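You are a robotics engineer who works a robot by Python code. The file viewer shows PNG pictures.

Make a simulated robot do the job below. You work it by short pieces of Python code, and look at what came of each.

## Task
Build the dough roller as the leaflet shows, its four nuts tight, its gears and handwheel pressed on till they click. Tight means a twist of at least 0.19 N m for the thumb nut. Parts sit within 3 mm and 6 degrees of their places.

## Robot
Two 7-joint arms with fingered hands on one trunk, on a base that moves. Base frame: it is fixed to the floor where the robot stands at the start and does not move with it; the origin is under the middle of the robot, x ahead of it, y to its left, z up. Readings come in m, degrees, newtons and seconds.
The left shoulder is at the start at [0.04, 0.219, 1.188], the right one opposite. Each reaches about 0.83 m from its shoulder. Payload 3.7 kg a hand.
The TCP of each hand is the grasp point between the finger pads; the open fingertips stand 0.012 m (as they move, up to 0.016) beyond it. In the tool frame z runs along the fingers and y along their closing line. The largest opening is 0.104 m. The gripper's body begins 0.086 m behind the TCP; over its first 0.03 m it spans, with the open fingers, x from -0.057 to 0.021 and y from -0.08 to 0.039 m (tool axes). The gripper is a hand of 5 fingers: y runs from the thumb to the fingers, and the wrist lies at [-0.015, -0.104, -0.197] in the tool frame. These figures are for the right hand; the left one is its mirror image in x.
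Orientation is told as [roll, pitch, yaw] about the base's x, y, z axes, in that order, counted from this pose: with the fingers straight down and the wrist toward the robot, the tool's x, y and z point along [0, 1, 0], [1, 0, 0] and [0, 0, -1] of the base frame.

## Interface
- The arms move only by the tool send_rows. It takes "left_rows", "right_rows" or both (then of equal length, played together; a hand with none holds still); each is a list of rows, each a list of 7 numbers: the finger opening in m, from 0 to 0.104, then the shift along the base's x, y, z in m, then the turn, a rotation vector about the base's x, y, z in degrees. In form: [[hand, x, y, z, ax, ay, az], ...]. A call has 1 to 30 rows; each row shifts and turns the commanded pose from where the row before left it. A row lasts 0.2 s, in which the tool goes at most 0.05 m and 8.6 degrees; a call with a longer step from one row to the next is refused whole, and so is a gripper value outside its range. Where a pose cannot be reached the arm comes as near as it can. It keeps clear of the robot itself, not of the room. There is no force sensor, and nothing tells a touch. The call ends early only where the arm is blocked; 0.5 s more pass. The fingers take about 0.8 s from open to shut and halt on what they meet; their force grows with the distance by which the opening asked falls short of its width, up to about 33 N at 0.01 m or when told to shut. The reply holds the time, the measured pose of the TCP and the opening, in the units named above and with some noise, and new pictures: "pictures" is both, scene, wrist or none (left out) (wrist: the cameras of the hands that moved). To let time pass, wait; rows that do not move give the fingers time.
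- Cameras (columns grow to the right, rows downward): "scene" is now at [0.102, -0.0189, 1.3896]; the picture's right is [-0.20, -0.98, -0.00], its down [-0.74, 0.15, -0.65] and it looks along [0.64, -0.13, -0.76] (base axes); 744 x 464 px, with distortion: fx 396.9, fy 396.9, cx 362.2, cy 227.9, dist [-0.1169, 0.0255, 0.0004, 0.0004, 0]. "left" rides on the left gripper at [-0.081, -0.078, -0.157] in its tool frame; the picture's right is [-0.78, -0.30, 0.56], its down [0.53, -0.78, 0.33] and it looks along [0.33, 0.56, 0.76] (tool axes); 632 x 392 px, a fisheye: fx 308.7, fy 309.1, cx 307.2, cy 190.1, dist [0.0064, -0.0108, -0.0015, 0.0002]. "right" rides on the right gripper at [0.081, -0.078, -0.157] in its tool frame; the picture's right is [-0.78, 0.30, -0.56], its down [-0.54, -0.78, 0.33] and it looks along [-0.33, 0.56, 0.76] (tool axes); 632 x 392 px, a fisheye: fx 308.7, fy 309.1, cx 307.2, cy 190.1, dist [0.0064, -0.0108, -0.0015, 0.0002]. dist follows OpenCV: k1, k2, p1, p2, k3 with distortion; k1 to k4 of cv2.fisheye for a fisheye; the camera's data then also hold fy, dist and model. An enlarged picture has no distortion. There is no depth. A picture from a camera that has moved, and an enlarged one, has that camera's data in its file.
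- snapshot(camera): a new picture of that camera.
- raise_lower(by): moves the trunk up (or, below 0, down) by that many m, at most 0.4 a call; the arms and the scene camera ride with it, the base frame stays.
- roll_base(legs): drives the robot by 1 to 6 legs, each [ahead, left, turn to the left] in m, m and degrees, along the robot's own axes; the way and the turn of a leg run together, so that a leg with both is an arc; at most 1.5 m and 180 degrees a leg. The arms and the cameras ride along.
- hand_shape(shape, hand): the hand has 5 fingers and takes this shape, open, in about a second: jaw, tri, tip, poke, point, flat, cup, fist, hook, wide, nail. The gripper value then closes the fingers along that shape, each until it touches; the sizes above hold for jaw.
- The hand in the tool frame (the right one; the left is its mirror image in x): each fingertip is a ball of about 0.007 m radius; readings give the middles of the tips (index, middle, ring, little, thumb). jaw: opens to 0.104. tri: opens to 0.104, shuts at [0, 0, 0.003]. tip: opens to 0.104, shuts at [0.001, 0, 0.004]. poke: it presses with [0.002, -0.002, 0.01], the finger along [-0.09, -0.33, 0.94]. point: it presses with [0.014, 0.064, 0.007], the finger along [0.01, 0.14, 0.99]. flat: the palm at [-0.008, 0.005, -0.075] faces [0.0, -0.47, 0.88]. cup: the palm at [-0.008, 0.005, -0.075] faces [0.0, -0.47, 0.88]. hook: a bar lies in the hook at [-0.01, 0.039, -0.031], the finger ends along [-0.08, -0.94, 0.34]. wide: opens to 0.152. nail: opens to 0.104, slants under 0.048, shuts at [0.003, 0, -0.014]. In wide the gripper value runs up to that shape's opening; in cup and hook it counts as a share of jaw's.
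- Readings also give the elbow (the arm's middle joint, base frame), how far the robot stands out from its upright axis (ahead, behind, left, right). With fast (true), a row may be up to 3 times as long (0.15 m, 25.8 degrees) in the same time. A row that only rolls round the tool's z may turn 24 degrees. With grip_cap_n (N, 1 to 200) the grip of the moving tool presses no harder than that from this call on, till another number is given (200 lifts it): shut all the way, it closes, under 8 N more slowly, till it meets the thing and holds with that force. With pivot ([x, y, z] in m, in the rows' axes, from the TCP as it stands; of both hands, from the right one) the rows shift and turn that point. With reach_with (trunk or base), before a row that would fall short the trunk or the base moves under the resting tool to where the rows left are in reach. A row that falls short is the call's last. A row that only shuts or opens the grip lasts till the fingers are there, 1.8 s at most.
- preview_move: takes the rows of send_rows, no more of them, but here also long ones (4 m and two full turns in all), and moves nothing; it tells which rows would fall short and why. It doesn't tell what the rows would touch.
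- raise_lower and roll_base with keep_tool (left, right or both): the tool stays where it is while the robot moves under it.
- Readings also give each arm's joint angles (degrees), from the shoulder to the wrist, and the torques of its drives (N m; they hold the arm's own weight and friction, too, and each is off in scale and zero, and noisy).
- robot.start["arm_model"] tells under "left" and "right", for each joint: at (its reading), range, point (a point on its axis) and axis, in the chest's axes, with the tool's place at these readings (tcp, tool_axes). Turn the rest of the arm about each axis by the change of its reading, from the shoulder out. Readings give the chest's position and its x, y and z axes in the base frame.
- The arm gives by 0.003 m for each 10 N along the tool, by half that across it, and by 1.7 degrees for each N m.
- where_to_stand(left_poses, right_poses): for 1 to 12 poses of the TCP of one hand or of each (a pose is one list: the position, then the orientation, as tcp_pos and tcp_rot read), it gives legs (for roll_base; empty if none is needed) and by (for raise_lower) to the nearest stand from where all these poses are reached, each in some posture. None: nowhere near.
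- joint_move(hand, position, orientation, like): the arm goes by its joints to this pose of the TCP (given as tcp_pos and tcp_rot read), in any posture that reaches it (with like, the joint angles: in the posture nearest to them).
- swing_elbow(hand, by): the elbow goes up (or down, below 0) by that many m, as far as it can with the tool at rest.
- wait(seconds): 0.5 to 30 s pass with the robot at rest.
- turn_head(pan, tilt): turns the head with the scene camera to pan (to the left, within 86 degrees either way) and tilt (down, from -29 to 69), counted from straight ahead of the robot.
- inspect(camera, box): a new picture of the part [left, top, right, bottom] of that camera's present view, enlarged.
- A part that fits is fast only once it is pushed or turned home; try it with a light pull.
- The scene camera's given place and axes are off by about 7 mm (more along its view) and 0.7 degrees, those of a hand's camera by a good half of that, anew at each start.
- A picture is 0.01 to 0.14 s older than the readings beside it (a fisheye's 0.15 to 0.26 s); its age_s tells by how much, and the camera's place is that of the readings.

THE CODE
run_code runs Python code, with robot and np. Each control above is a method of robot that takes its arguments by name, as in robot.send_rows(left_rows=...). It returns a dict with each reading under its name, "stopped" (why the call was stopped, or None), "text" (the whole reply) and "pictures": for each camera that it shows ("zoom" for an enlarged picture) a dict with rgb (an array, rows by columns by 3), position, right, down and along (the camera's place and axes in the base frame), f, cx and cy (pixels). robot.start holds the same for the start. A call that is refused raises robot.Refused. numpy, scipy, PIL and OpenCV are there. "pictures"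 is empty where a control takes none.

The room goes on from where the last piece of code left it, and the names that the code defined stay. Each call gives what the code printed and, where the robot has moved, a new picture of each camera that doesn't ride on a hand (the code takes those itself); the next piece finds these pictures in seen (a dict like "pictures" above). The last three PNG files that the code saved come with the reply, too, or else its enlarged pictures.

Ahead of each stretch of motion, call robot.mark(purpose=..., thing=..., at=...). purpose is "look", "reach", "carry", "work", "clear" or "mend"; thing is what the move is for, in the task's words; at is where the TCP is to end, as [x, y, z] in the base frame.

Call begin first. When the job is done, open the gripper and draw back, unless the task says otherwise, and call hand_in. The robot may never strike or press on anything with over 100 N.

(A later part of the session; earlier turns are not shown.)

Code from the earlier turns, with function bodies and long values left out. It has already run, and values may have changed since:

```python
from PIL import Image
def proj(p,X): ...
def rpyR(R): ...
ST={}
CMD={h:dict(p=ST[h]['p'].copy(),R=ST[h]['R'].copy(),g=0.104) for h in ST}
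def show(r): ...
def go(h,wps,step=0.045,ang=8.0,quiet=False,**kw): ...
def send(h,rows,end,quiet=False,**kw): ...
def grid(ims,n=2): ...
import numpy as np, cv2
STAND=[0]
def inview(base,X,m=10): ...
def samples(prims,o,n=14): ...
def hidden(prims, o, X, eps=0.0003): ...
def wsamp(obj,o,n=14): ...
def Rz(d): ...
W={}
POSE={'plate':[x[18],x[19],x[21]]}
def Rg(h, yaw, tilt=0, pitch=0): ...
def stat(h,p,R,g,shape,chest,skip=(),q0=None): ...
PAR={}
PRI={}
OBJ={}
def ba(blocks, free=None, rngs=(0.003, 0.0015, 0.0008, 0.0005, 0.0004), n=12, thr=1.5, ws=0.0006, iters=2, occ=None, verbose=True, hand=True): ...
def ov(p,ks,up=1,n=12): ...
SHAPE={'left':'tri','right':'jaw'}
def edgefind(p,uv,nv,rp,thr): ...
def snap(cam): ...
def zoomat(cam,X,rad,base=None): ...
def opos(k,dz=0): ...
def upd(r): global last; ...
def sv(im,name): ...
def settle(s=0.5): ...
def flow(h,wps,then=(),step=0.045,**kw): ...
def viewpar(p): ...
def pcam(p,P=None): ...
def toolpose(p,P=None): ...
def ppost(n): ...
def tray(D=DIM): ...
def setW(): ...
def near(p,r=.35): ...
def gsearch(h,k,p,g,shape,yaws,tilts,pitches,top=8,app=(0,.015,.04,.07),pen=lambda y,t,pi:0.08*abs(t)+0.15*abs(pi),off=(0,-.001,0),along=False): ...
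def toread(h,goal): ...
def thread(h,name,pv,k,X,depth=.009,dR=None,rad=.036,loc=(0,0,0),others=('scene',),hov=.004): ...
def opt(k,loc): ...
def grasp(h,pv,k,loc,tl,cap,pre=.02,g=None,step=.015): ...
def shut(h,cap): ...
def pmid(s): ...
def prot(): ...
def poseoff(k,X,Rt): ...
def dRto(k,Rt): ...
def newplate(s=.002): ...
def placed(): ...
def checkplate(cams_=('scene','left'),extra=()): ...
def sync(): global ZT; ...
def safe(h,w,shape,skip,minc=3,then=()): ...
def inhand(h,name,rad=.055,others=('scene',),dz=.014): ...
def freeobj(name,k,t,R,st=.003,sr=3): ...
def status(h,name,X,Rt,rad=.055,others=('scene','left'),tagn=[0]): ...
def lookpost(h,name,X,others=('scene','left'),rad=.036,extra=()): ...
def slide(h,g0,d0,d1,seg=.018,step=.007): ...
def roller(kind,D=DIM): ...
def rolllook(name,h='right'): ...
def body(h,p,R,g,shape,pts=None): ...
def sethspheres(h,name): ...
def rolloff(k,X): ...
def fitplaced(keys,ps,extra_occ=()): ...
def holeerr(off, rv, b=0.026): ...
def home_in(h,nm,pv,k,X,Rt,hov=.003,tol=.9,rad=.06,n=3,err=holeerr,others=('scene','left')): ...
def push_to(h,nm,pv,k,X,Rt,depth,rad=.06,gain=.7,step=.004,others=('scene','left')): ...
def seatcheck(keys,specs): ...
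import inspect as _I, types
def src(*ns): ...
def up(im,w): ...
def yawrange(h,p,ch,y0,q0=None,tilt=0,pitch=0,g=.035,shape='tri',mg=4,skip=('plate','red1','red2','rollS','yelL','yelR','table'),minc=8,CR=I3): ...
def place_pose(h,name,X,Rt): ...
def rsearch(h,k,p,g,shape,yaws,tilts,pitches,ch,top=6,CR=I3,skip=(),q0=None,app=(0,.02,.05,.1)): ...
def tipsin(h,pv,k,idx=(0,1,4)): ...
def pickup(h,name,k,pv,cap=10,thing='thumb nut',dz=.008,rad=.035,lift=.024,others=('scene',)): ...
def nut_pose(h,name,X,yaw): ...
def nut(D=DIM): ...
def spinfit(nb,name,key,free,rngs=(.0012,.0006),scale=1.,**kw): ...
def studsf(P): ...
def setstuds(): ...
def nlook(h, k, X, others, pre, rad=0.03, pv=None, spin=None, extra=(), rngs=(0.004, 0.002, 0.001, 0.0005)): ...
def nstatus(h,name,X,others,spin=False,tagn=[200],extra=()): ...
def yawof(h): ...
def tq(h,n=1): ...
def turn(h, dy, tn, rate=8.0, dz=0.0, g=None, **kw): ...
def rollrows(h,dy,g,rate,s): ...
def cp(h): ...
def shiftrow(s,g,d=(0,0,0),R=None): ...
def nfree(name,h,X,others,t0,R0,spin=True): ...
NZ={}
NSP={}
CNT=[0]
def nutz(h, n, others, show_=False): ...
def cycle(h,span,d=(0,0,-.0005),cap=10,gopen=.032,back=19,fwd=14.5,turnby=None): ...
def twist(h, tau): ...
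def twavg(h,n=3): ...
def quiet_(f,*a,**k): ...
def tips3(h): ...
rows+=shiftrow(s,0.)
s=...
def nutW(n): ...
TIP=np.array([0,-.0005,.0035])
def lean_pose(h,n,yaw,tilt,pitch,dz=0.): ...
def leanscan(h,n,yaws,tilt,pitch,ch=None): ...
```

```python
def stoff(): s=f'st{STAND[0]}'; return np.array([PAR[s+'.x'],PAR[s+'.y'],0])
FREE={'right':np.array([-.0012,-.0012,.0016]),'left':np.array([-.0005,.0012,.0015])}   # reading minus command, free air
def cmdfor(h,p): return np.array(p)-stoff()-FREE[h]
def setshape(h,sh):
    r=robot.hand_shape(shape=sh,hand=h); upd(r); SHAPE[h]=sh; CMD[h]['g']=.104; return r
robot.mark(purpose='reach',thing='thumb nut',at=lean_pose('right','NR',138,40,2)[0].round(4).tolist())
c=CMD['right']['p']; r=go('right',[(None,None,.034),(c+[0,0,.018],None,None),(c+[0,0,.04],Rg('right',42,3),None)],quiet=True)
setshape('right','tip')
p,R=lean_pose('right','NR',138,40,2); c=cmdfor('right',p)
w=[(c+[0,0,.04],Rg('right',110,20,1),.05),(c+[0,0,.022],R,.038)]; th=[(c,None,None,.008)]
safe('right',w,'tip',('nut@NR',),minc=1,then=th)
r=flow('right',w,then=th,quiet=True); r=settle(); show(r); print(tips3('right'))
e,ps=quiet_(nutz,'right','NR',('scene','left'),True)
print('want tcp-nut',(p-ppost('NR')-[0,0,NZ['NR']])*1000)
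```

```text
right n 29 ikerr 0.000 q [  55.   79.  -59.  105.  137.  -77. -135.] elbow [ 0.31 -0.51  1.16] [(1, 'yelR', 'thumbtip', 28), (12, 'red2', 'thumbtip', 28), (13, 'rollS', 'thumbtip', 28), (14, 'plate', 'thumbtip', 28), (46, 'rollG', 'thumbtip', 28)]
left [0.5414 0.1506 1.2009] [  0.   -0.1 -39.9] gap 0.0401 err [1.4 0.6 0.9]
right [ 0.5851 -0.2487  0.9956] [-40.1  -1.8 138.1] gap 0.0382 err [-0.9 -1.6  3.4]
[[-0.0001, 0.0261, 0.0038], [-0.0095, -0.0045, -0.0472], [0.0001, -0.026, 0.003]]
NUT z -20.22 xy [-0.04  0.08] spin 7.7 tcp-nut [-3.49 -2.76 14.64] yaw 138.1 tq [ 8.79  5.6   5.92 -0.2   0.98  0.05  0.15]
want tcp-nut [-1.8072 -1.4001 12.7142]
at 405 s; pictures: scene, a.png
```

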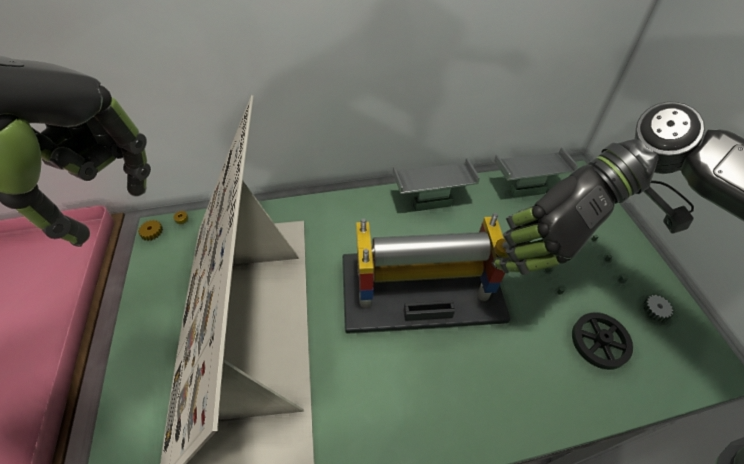

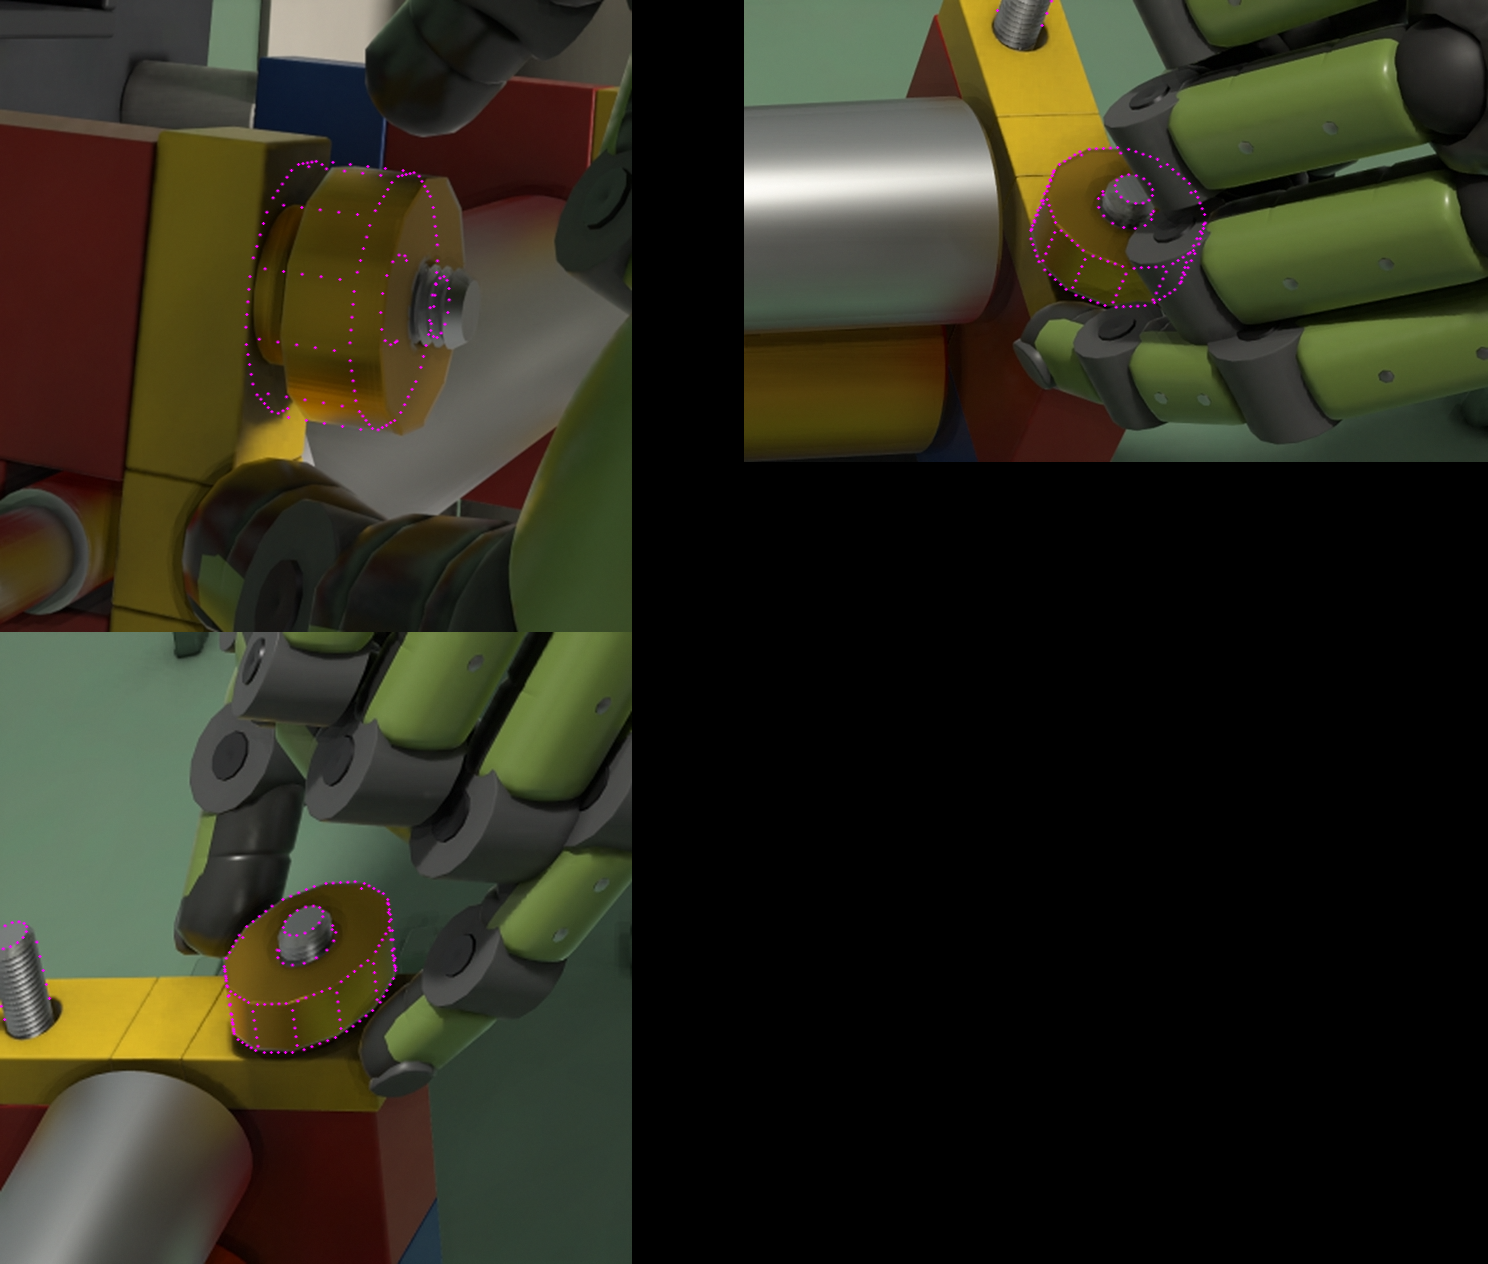

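```python
def nutz(h,n,others,show_=False,wide=False):
    X=ppost(n); CNT[0]+=1; name=f'nf{CNT[0]}'; k=freeobj(name,'nutNR',X+[0,0,NZ[n]],Rz(NSP.get(n,0)),.0002,.4); PRI[name+'.r2']=(0,.2); PRI[name+'.t2']=(X[2]+NZ[n],.001); pv=snap(h)
    if wide: prealign(pv,[k,'p_yel'+n[1],'p_red'+('2' if n[1]=='R' else '1'),'studs'],X-[0,0,.025],.045)
    ps,nb=nlook(h,k,X,others,name+'.',pv=pv,spin=name+'.r2',rngs=(.003,.0015,.001,.0005) if not wide else (.0015,.001,.0008,.0005)); _,t,R=OBJ[k][0](PAR); tp,tR=toolpose(pv); NZ[n]=t[2]-X[2]; NSP[n]=np.degrees(np.arctan2(R[1,0],R[0,0]))%30
    print('NUT z',round(NZ[n]*1000,2),'xy',((t-X)[:2]*1000).round(2),'spin',round(NSP[n],1),'tcp-nut',((tp-t)*1000).round(2),'yaw',round(rpyR(ST[h]['R'])[2],1),'tq',tq(h),'tp-read',((tp-ST[h]['p'])*1000).round(1))
    if show_: sv(grid([ov(p,p['ks'],n=5) for p in ps],2),'a.png')
    return tp-t,ps
def prealign(pv,ks,X,rad,span=.0045,stp=.0015):
    # coarse search of the view's image-plane shift by edge strength
    p=zoomat(pv['cam'],X,rad,pv); c=pcam(p); objs=[OBJ[k][0](PAR) for k in ks]; occ=placed(); pts=[]
    for o in objs:
        out=wsamp(o,c['position'],8) if False else None
    return p
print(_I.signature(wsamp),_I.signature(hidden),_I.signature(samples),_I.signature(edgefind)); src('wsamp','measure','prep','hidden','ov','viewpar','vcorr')
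print([ (m,PAR[m],PRI[m]) for m in viewpar(ps[0])])
```

```text
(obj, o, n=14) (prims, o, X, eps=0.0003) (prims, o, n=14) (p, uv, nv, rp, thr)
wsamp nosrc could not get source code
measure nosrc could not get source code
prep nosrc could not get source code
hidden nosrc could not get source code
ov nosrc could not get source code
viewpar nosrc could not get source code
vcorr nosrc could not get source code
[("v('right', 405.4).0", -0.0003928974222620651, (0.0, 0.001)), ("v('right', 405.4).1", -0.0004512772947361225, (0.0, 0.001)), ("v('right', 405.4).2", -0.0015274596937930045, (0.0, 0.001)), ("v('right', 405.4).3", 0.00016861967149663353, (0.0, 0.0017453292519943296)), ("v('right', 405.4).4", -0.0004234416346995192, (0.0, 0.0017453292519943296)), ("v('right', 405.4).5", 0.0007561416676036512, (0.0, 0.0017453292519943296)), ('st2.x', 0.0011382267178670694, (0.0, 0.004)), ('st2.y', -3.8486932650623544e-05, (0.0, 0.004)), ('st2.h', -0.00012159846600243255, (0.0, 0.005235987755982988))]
at 405 s; pictures: none, as the robot has not moved
```

```python
def prealign(pv,ks,X,rad,span=.0035,occs=None):
    p=zoomat(pv['cam'],X,rad,pv); vp=viewpar(p)[:6]; nb=[]
    for k in ks:
        q=dict(p); q['occ']=[W[w] for w in W if w in POSE and len(POSE[w])>3 and 'p_'+w!=k and not w.startswith('nut@')]+[OBJ[o][0](PAR) for o in ks if o!=k and not o.startswith('p_')]; nb.append((q,k))
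    d=np.array(X)-p['position']; d/=np.linalg.norm(d); a=np.cross(d,[0,0,1.]); a/=np.linalg.norm(a); b=np.cross(d,a); best=None
    for u,v in((0,0),(1,0),(-1,0),(0,1),(0,-1)):
        for i,m in enumerate(vp):
            PAR[m]=(u*a+v*b)[i]*span if i<3 else 0.
            if i<3: PRI[m]=(0.,.003)
        ba(nb,free=lambda m:m in vp,rngs=(.003,.0015,.0008),verbose=False,n=6); n=sum(s[2] for s in ba.stats); sc=sum(s[2]*s[3] for s in ba.stats)/max(n,1)
        if best is None or sc<best[0]: best=(sc,[PAR[m] for m in vp])
        if sc<.16: break
    for m,v in zip(vp,best[1]): PAR[m]=v
    print('prealign',round(best[0],2),np.round(np.array(best[1])*1000,1)); return p
NZ['NR']=-.0206; NSP['NR']=3.3
e,ps=nutz('right','NR',('scene','left'),True,wide=True); print(tips3('right'))
```

```text
prealign 0.17 [-3.9 -0.9 -2.6  0.3  0.3  0.1]
[('nf20', 'r', 151, 0.14), ('studs', 'r', 14, 0.08), ('p_yel', 'r', 73, 0.09), ('studs', 'r', 40, 0.12), ('plate', 'r', 95, 0.18), ('nf20', 's', 105, 0.13), ('studs', 's', 19, 0.07), ('p_yel', 's', 40, 0.07), ('studs', 's', 45, 0.06), ('plate', 's', 135, 0.19), ('nf20', 'l', 147, 0.2), ('studs', 'l', 35, 0.07), ('p_yel', 'l', 44, 0.1), ('studs', 'l', 45, 0.08), ('plate', 'l', 102, 0.27)]
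NUT z -20.27 xy [-0.05  0.1 ] spin 3.0 tcp-nut [-3.8  -4.21 11.93] yaw 138.1 tq [ 8.79  5.6   5.92 -0.2   0.98  0.05  0.15] tp-read [-1.9 -2.3 -2.6]
[[-0.0001, 0.0261, 0.0038], [-0.0095, -0.0045, -0.0472], [0.0001, -0.026, 0.003]]
at 405 s; pictures: a.png
```

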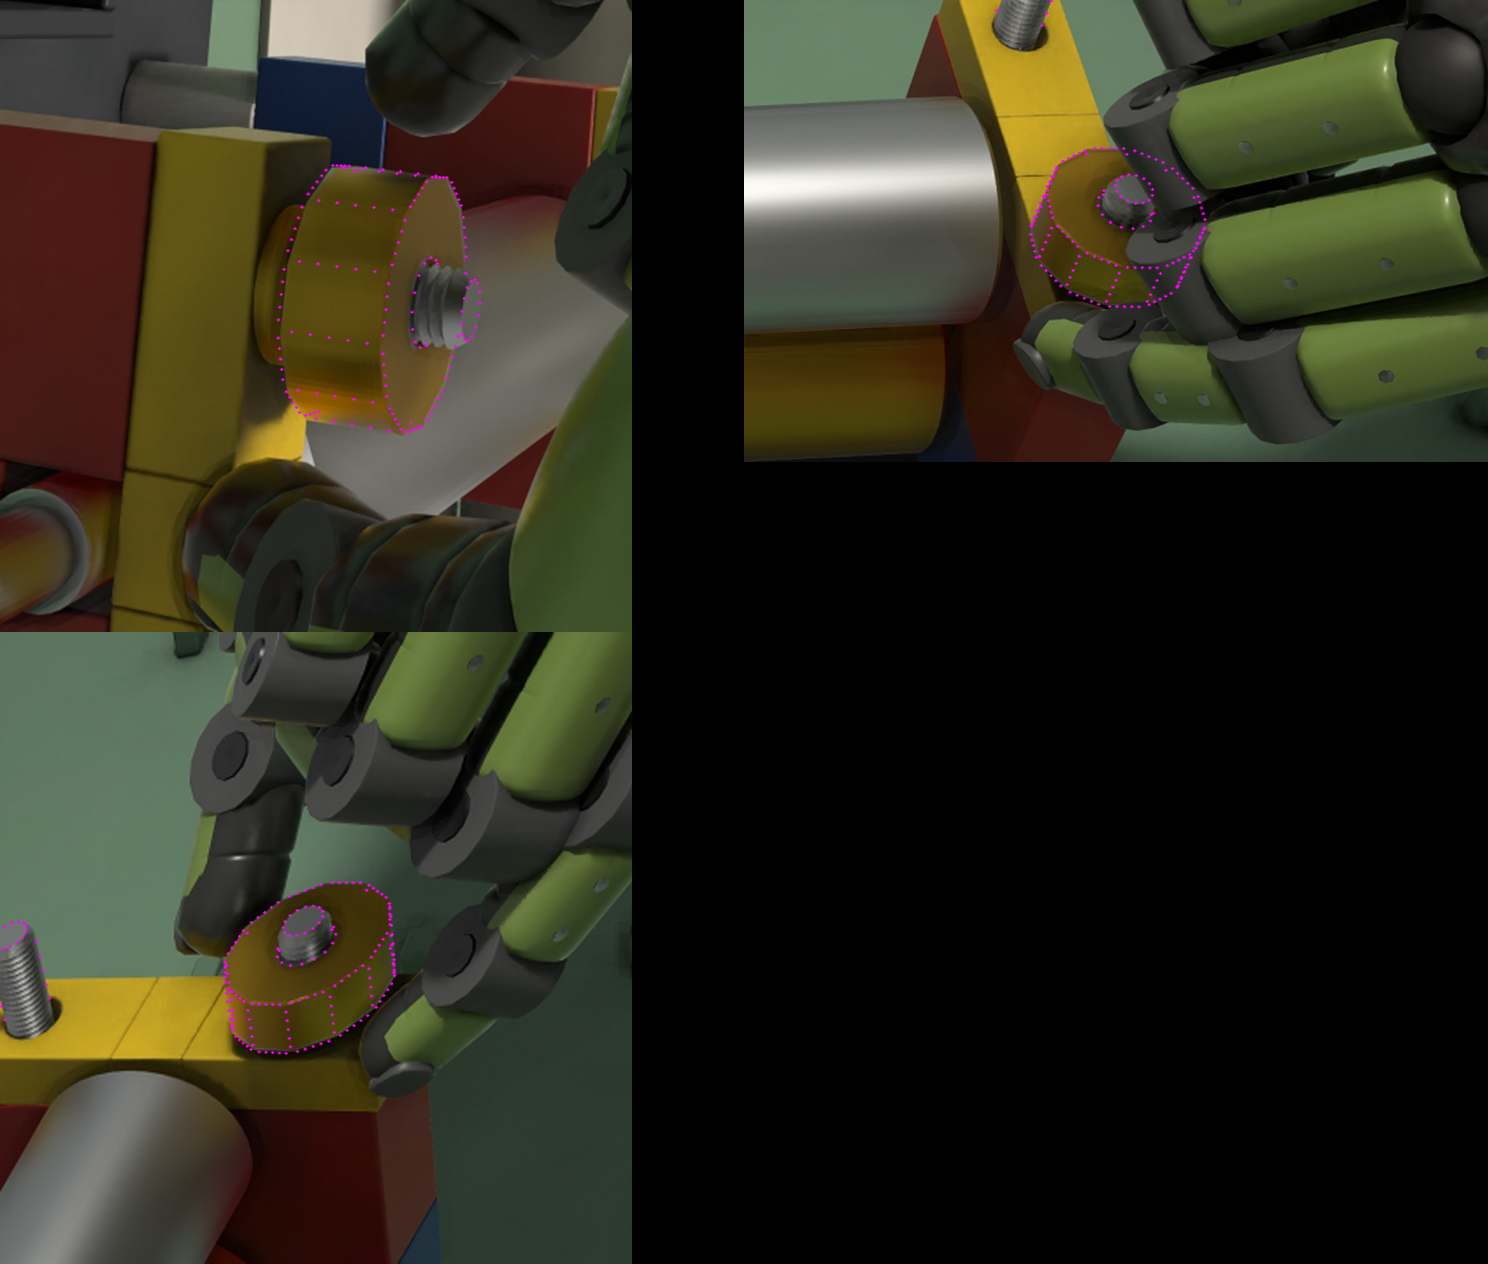

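```python
from PIL import ImageDraw
def drawballs(p,sets,im=None):
    im=Image.fromarray(np.asarray(p['rgb'] if im is None else im).astype('uint8')); d=ImageDraw.Draw(im); c=pcam(p); cc=dict(p); cc.update(c)
    for col,pts,rad in sets:
        for X_ in pts:
            u=np.array(proj(cc,X_)).ravel(); rr=cc['f']*rad/np.linalg.norm(X_-cc['position']); d.ellipse([u[0]-rr,u[1]-rr,u[0]+rr,u[1]+rr],outline=col)
    return np.asarray(im)
tp,tR=toolpose(ps[0]); A=[tp+tR@np.array(last['right_fingertips'][i]) for i in(0,4)]; Bq=[ST['right']['p']+stoff()+ST['right']['R']@np.array(last['right_fingertips'][i]) for i in(0,4)]
sv(grid([drawballs(p,[('magenta',A,.007),('cyan',Bq,.007)]) for p in ps],2),'a.png')
```

```text
at 405 s; pictures: a.png
```

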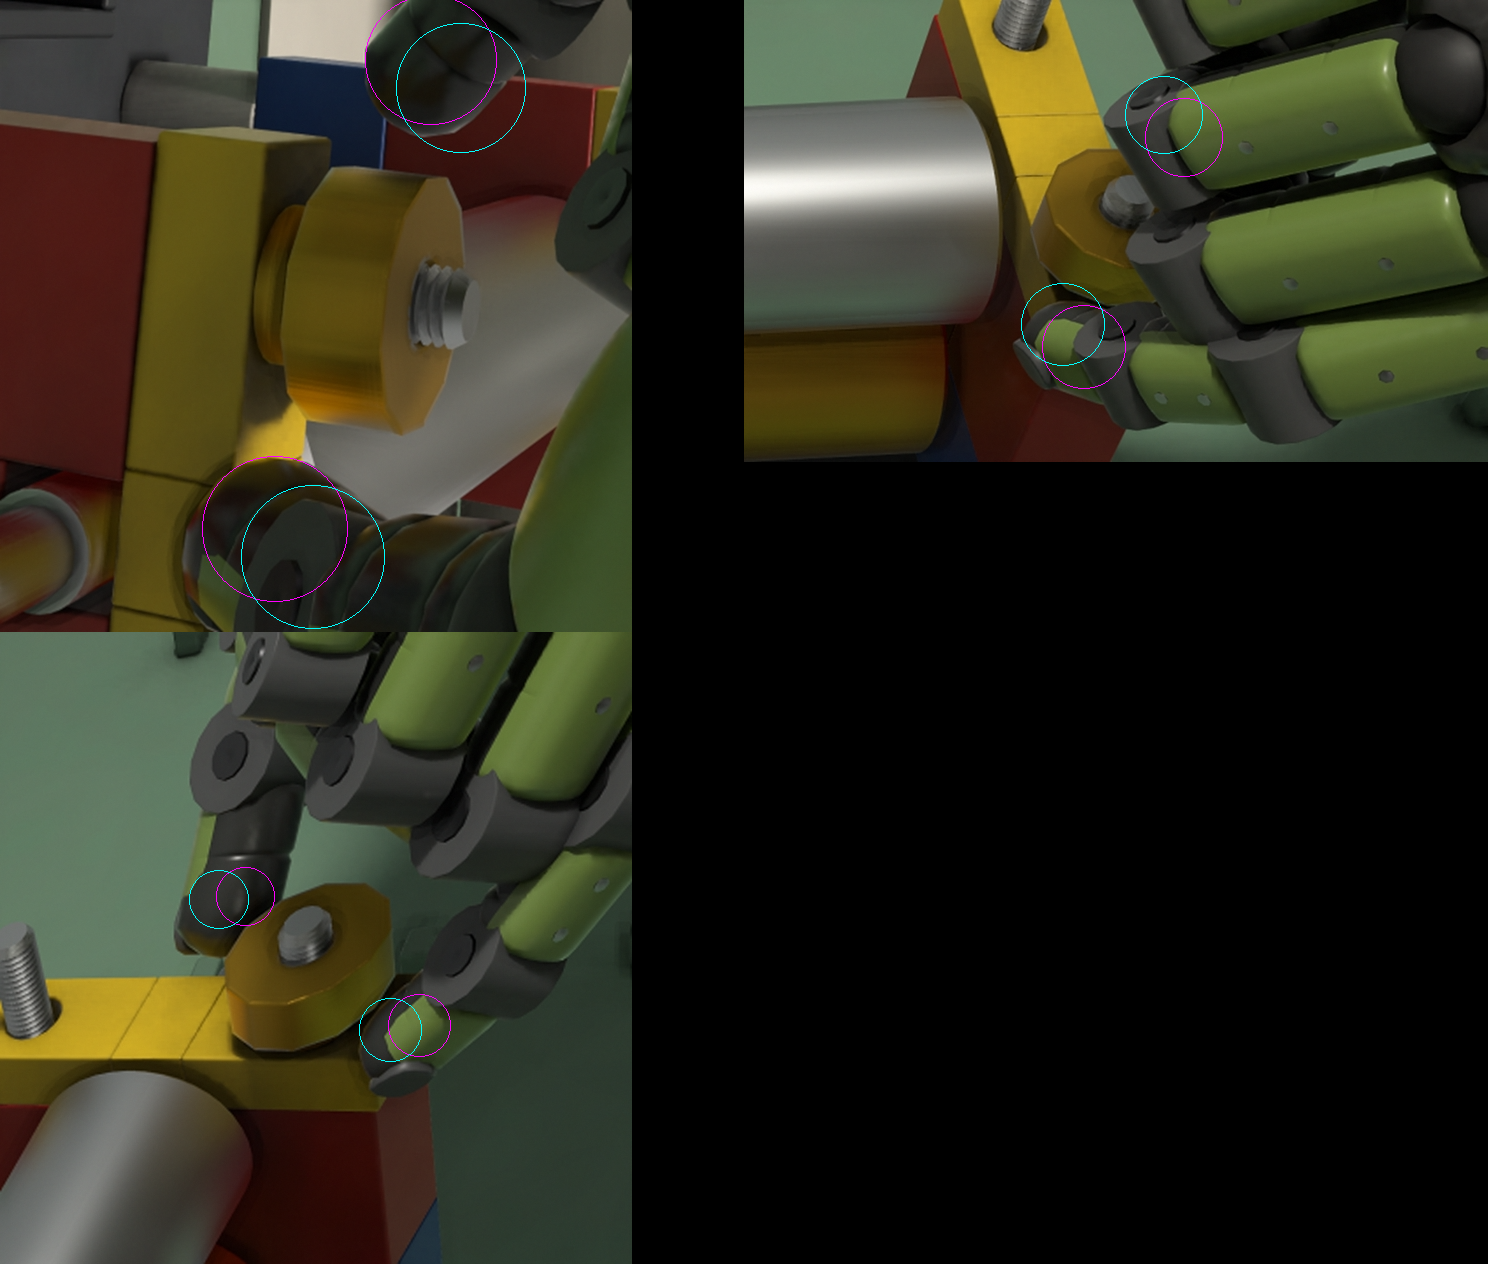

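```python
robot.mark(purpose='work',thing='thumb nut',at=ST['right']['p'].round(4).tolist())
r=go('right',[(CMD['right']['p']+[.0018,.002,.0014],None,None),(None,None,0.)],quiet=True,grip_cap_n=25); print(tips3('right'),r['right_finger_gap'],round(twist('right',tq('right')),3))
def keepview(h,n,others,**k):
    return quiet_(nutz,h,n,others,True,wide=True)
e,ps=keepview('right','NR',('scene','left')); IM=[ps[0]['rgb']]
PV=np.array([0,-.0005,.0045])
for i in range(3):
    r=turn('right',-12,PV,rate=6); print('twist',round(twist('right',tq('right')),3),tips3('right'),r['right_finger_gap'],((ST['right']['p']-CMD['right']['p'])*1000).round(1))
    e,ps=keepview('right','NR',('scene','left')); IM.append(ps[0]['rgb'])
    if r['right_finger_gap']<.012: break
sv(grid(IM,2),'b.png')
```

```text
[[0.0006, 0.0173, 0.0037], [-0.009, -0.0034, -0.0494], [0.0003, -0.017, 0.0024]] 0.0206 0.264
prealign 0.18 [-1.4 -2.5 -4.6  0.3  0.   0.3]
NUT z -20.55 xy [-0.01  0.08] spin 3.8 tcp-nut [-2.42 -2.9  13.34] yaw 138.2 tq [ 8.21  5.58  5.54 -0.16  0.98 -0.03  0.18] tp-read [-2.  -3.5 -1.6]
twist 0.27 [[0.0023, 0.0154, 0.0028], [-0.009, -0.0044, -0.0561], [-0.0019, -0.0185, 0.0029]] 0.0183 [-2.7 -1.1  2.2]
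prealign 0.22 [-2.9 -0.3 -2.1  0.1  0.2 -0.8]
NUT z -20.53 xy [-0.05  0.12] spin 3.1 tcp-nut [-3.64 -1.73 12.85] yaw 126.4 tq [ 8.23  6.28  6.92 -0.3   1.43  0.54  0.08] tp-read [-1.5 -2.8 -2.2]
twist 0.305 [[0.0009, 0.0147, 0.0027], [-0.0092, -0.0028, -0.0585], [-0.002, -0.0176, 0.002]] 0.0173 [ 0.4 -0.7  1.5]
prealign 0.22 [-2.2 -1.3 -4.3  0.3  0.1 -1.1]
NUT z -20.58 xy [0.04 0.06] spin 12.8 tcp-nut [-1.46  0.37 12.91] yaw 114.6 tq [ 6.36  8.35  5.78 -0.12  1.14 -0.38  0.31] tp-read [-2.1 -1.7 -1.5]
twist 0.284 [[0.001, 0.0141, 0.0033], [-0.0092, -0.0028, -0.0585], [-0.0018, -0.0155, 0.0018]] 0.0168 [ 5.  -1.9  1.4]
prealign 0.17 [-2.7 -0.6 -3.   0.2 -0.2  0. ]
NUT z -20.61 xy [-0.09  0.1 ] spin 27.6 tcp-nut [ 1.43  0.13 13.23] yaw 102.3 tq [ 3.98  8.92  3.8   1.96  1.16 -1.45  0.53] tp-read [-3.8 -1.3 -1.1]
at 409 s; pictures: scene, a.png, b.png
```

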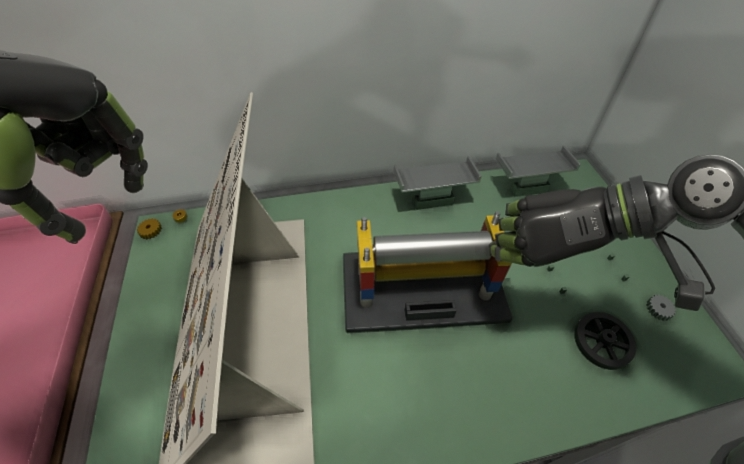

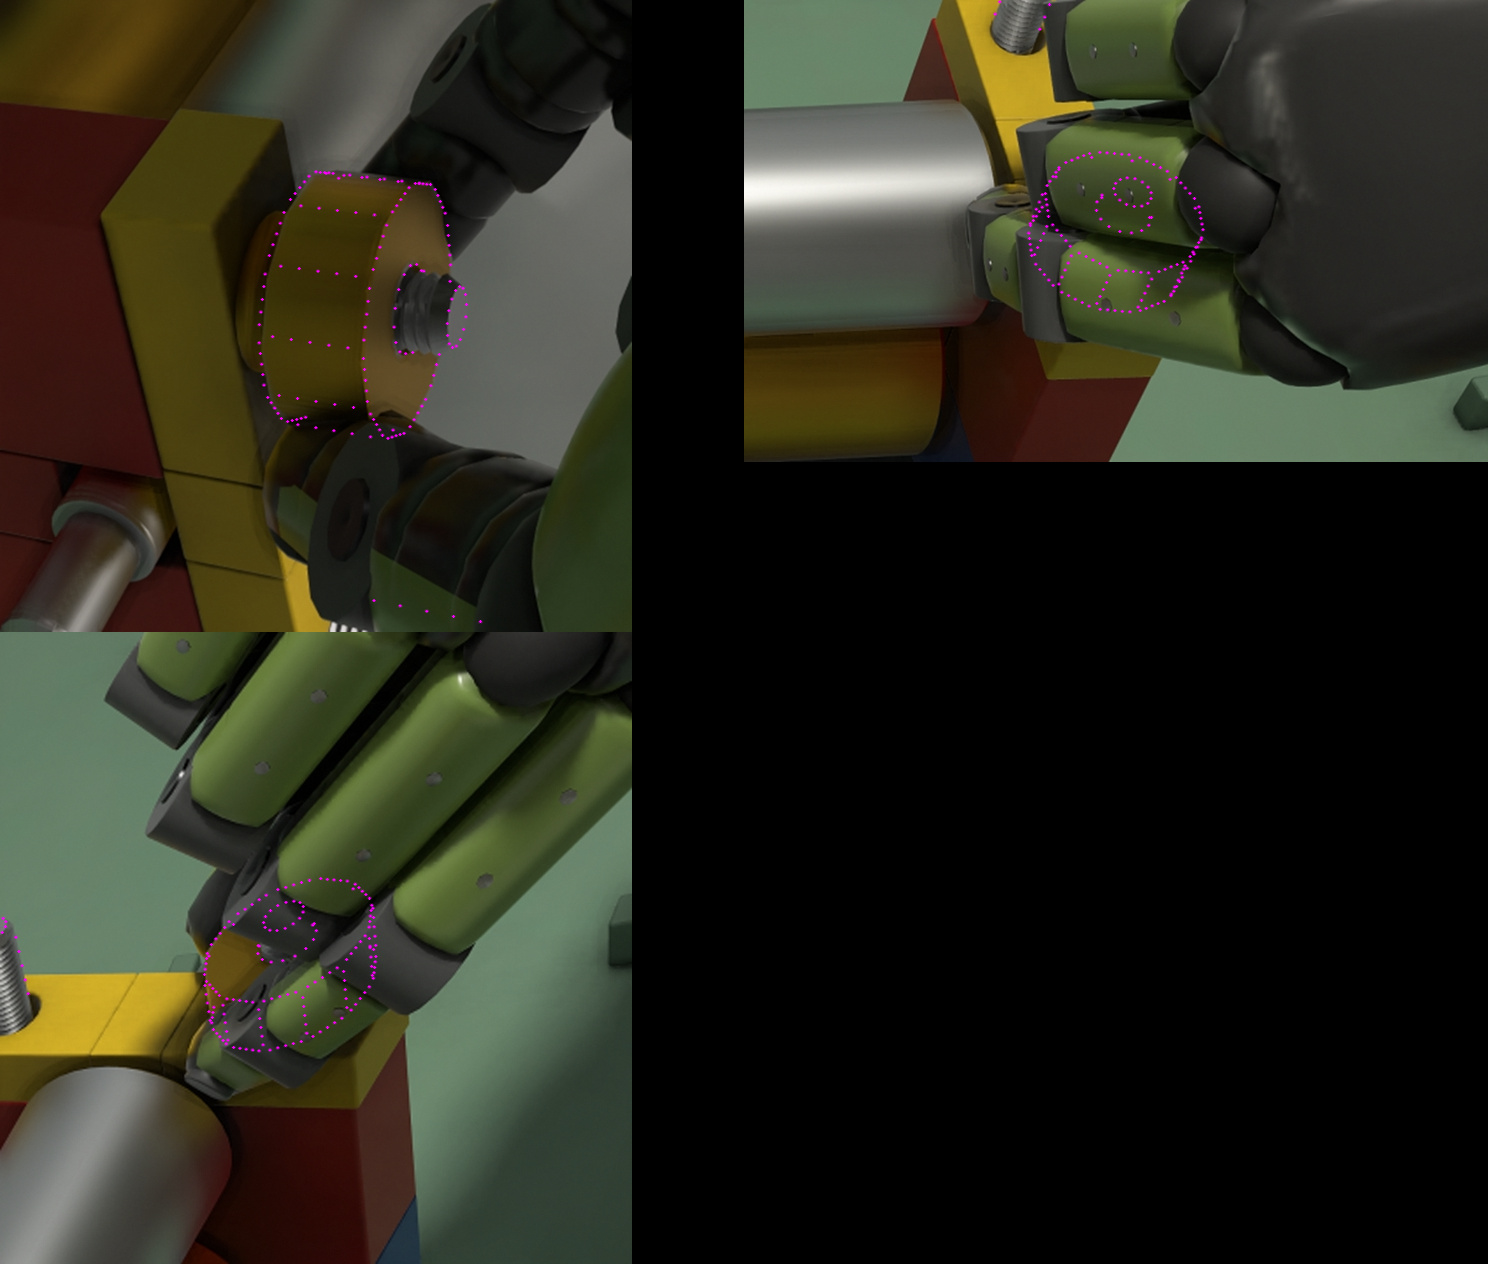

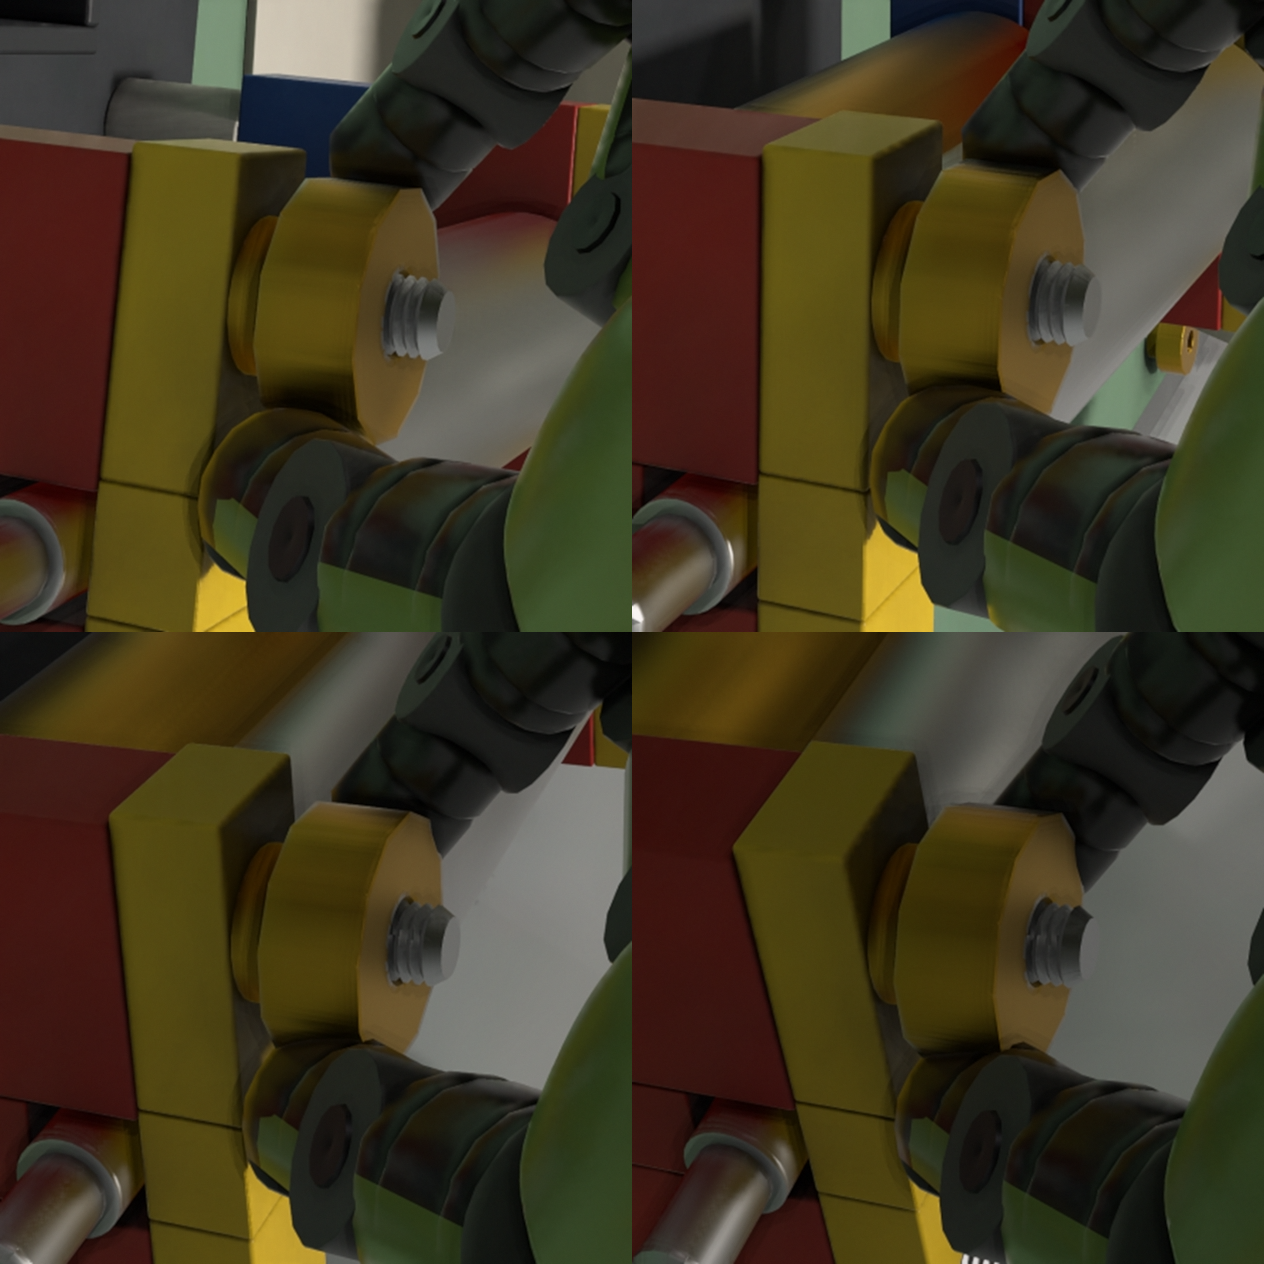

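```python
robot.mark(purpose='clear',thing='thumb nut',at=(CMD['right']['p']+[-.01,-.02,.05]).round(4).tolist())
r=go('right',[(None,None,.04)],quiet=True); r=settle(); print(round(twist('right',tq('right')),3),tq('right'))
e,ps=keepview('right','NR',('scene','left'))
c=CMD['right']['p']; r=flow('right',[(c+[-.005,0,.025],None,None),(c+[.0,-.035,.07],Rg('right',85,15),None)],quiet=True); r=settle()
e,ps=keepview('right','NR',('scene','left'))
```

```text
0.261 [ 5.59  6.58  5.3  -0.41  0.53  0.5   0.16]
prealign 0.18 [-3.1  1.3 -1.9 -0.   0.2 -0.3]
NUT z -20.57 xy [0.12 0.12] spin 5.7 tcp-nut [-4.1   0.32 13.32] yaw 102.4 tq [ 5.59  6.58  5.3  -0.41  0.53  0.5   0.16] tp-read [-1.8 -0.4 -2.4]
prealign 0.12 [-2.7  0.7 -1.9 -0.5 -0.7 -0.5]
NUT z -20.5 xy [ 0.03 -0.  ] spin 4.3 tcp-nut [ -2.21 -33.24  84.06] yaw 85.2 tq [ 7.44  5.39  5.83 -1.26  0.46  0.58  0.13] tp-read [-0.7 -0.2 -0.3]
at 414 s; pictures: scene, a.png
```

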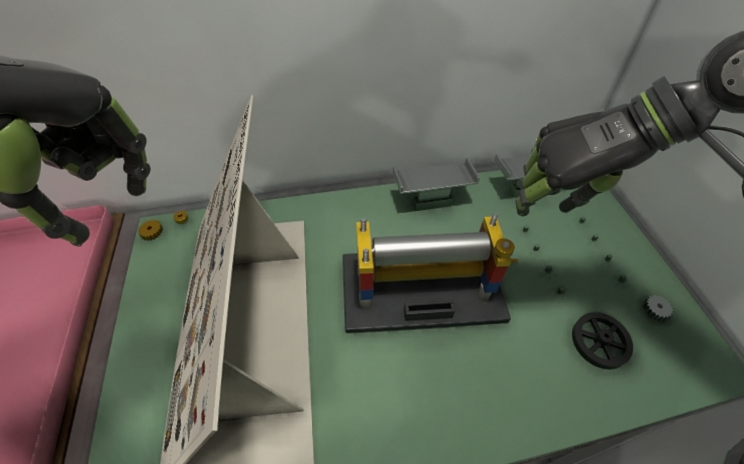

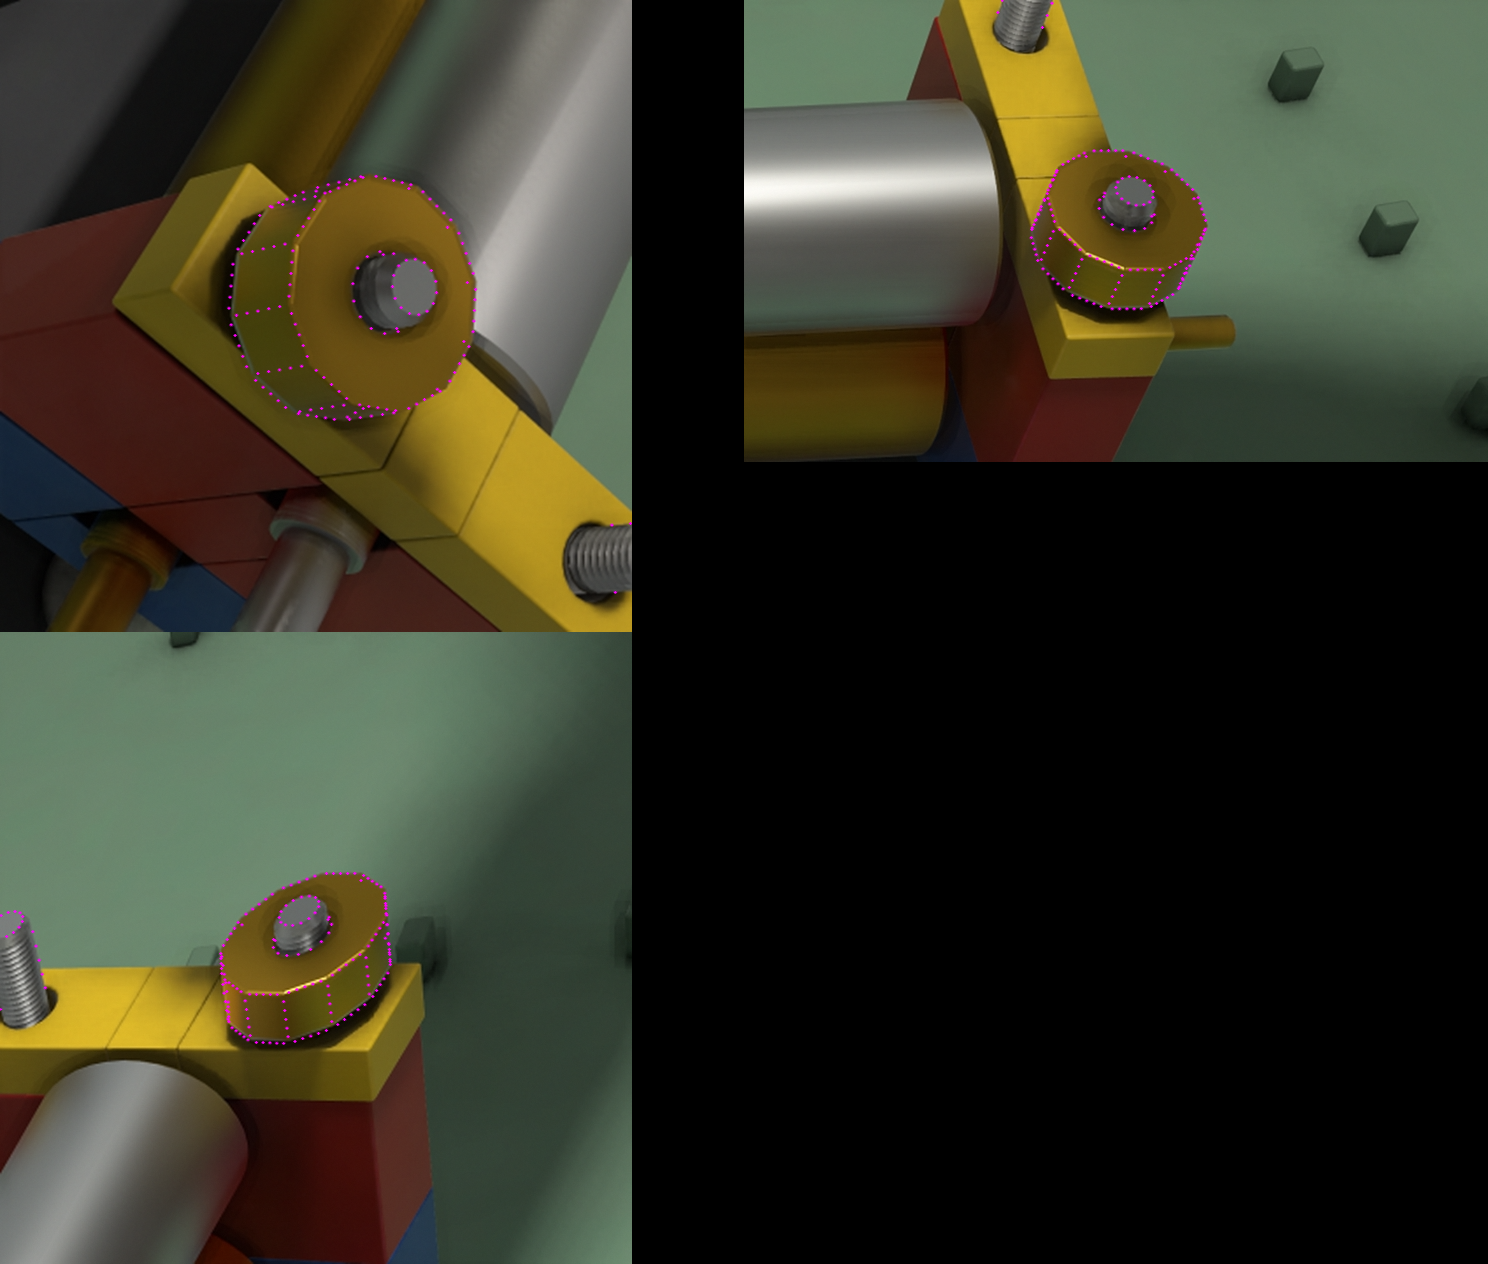

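```python
B={c:snap(c) for c in('scene','left','right')}; ims=[]
for k in('nutNL','nutFL','nutB','gearG'):
    for c in B:
        X_=opos(k,.008)
        if inview(B[c],X_,3):
            p=zoomat(c,X_,.06,B[c]); ims.append(np.asarray(Image.fromarray(ov(p,[k],n=4)).resize((400,int(400*p['rgb'].shape[0]/p['rgb'].shape[1]))))); print(k,c)
sv(grid(ims,4),'a.png'); sv(grid([B['left'],B['right']],2),'b.png')
```

```text
nutFL scene
nutFL left
nutFL right
nutB scene
nutB left
nutB right
gearG scene
gearG left
gearG right
at 414 s; pictures: a.png, b.png
```

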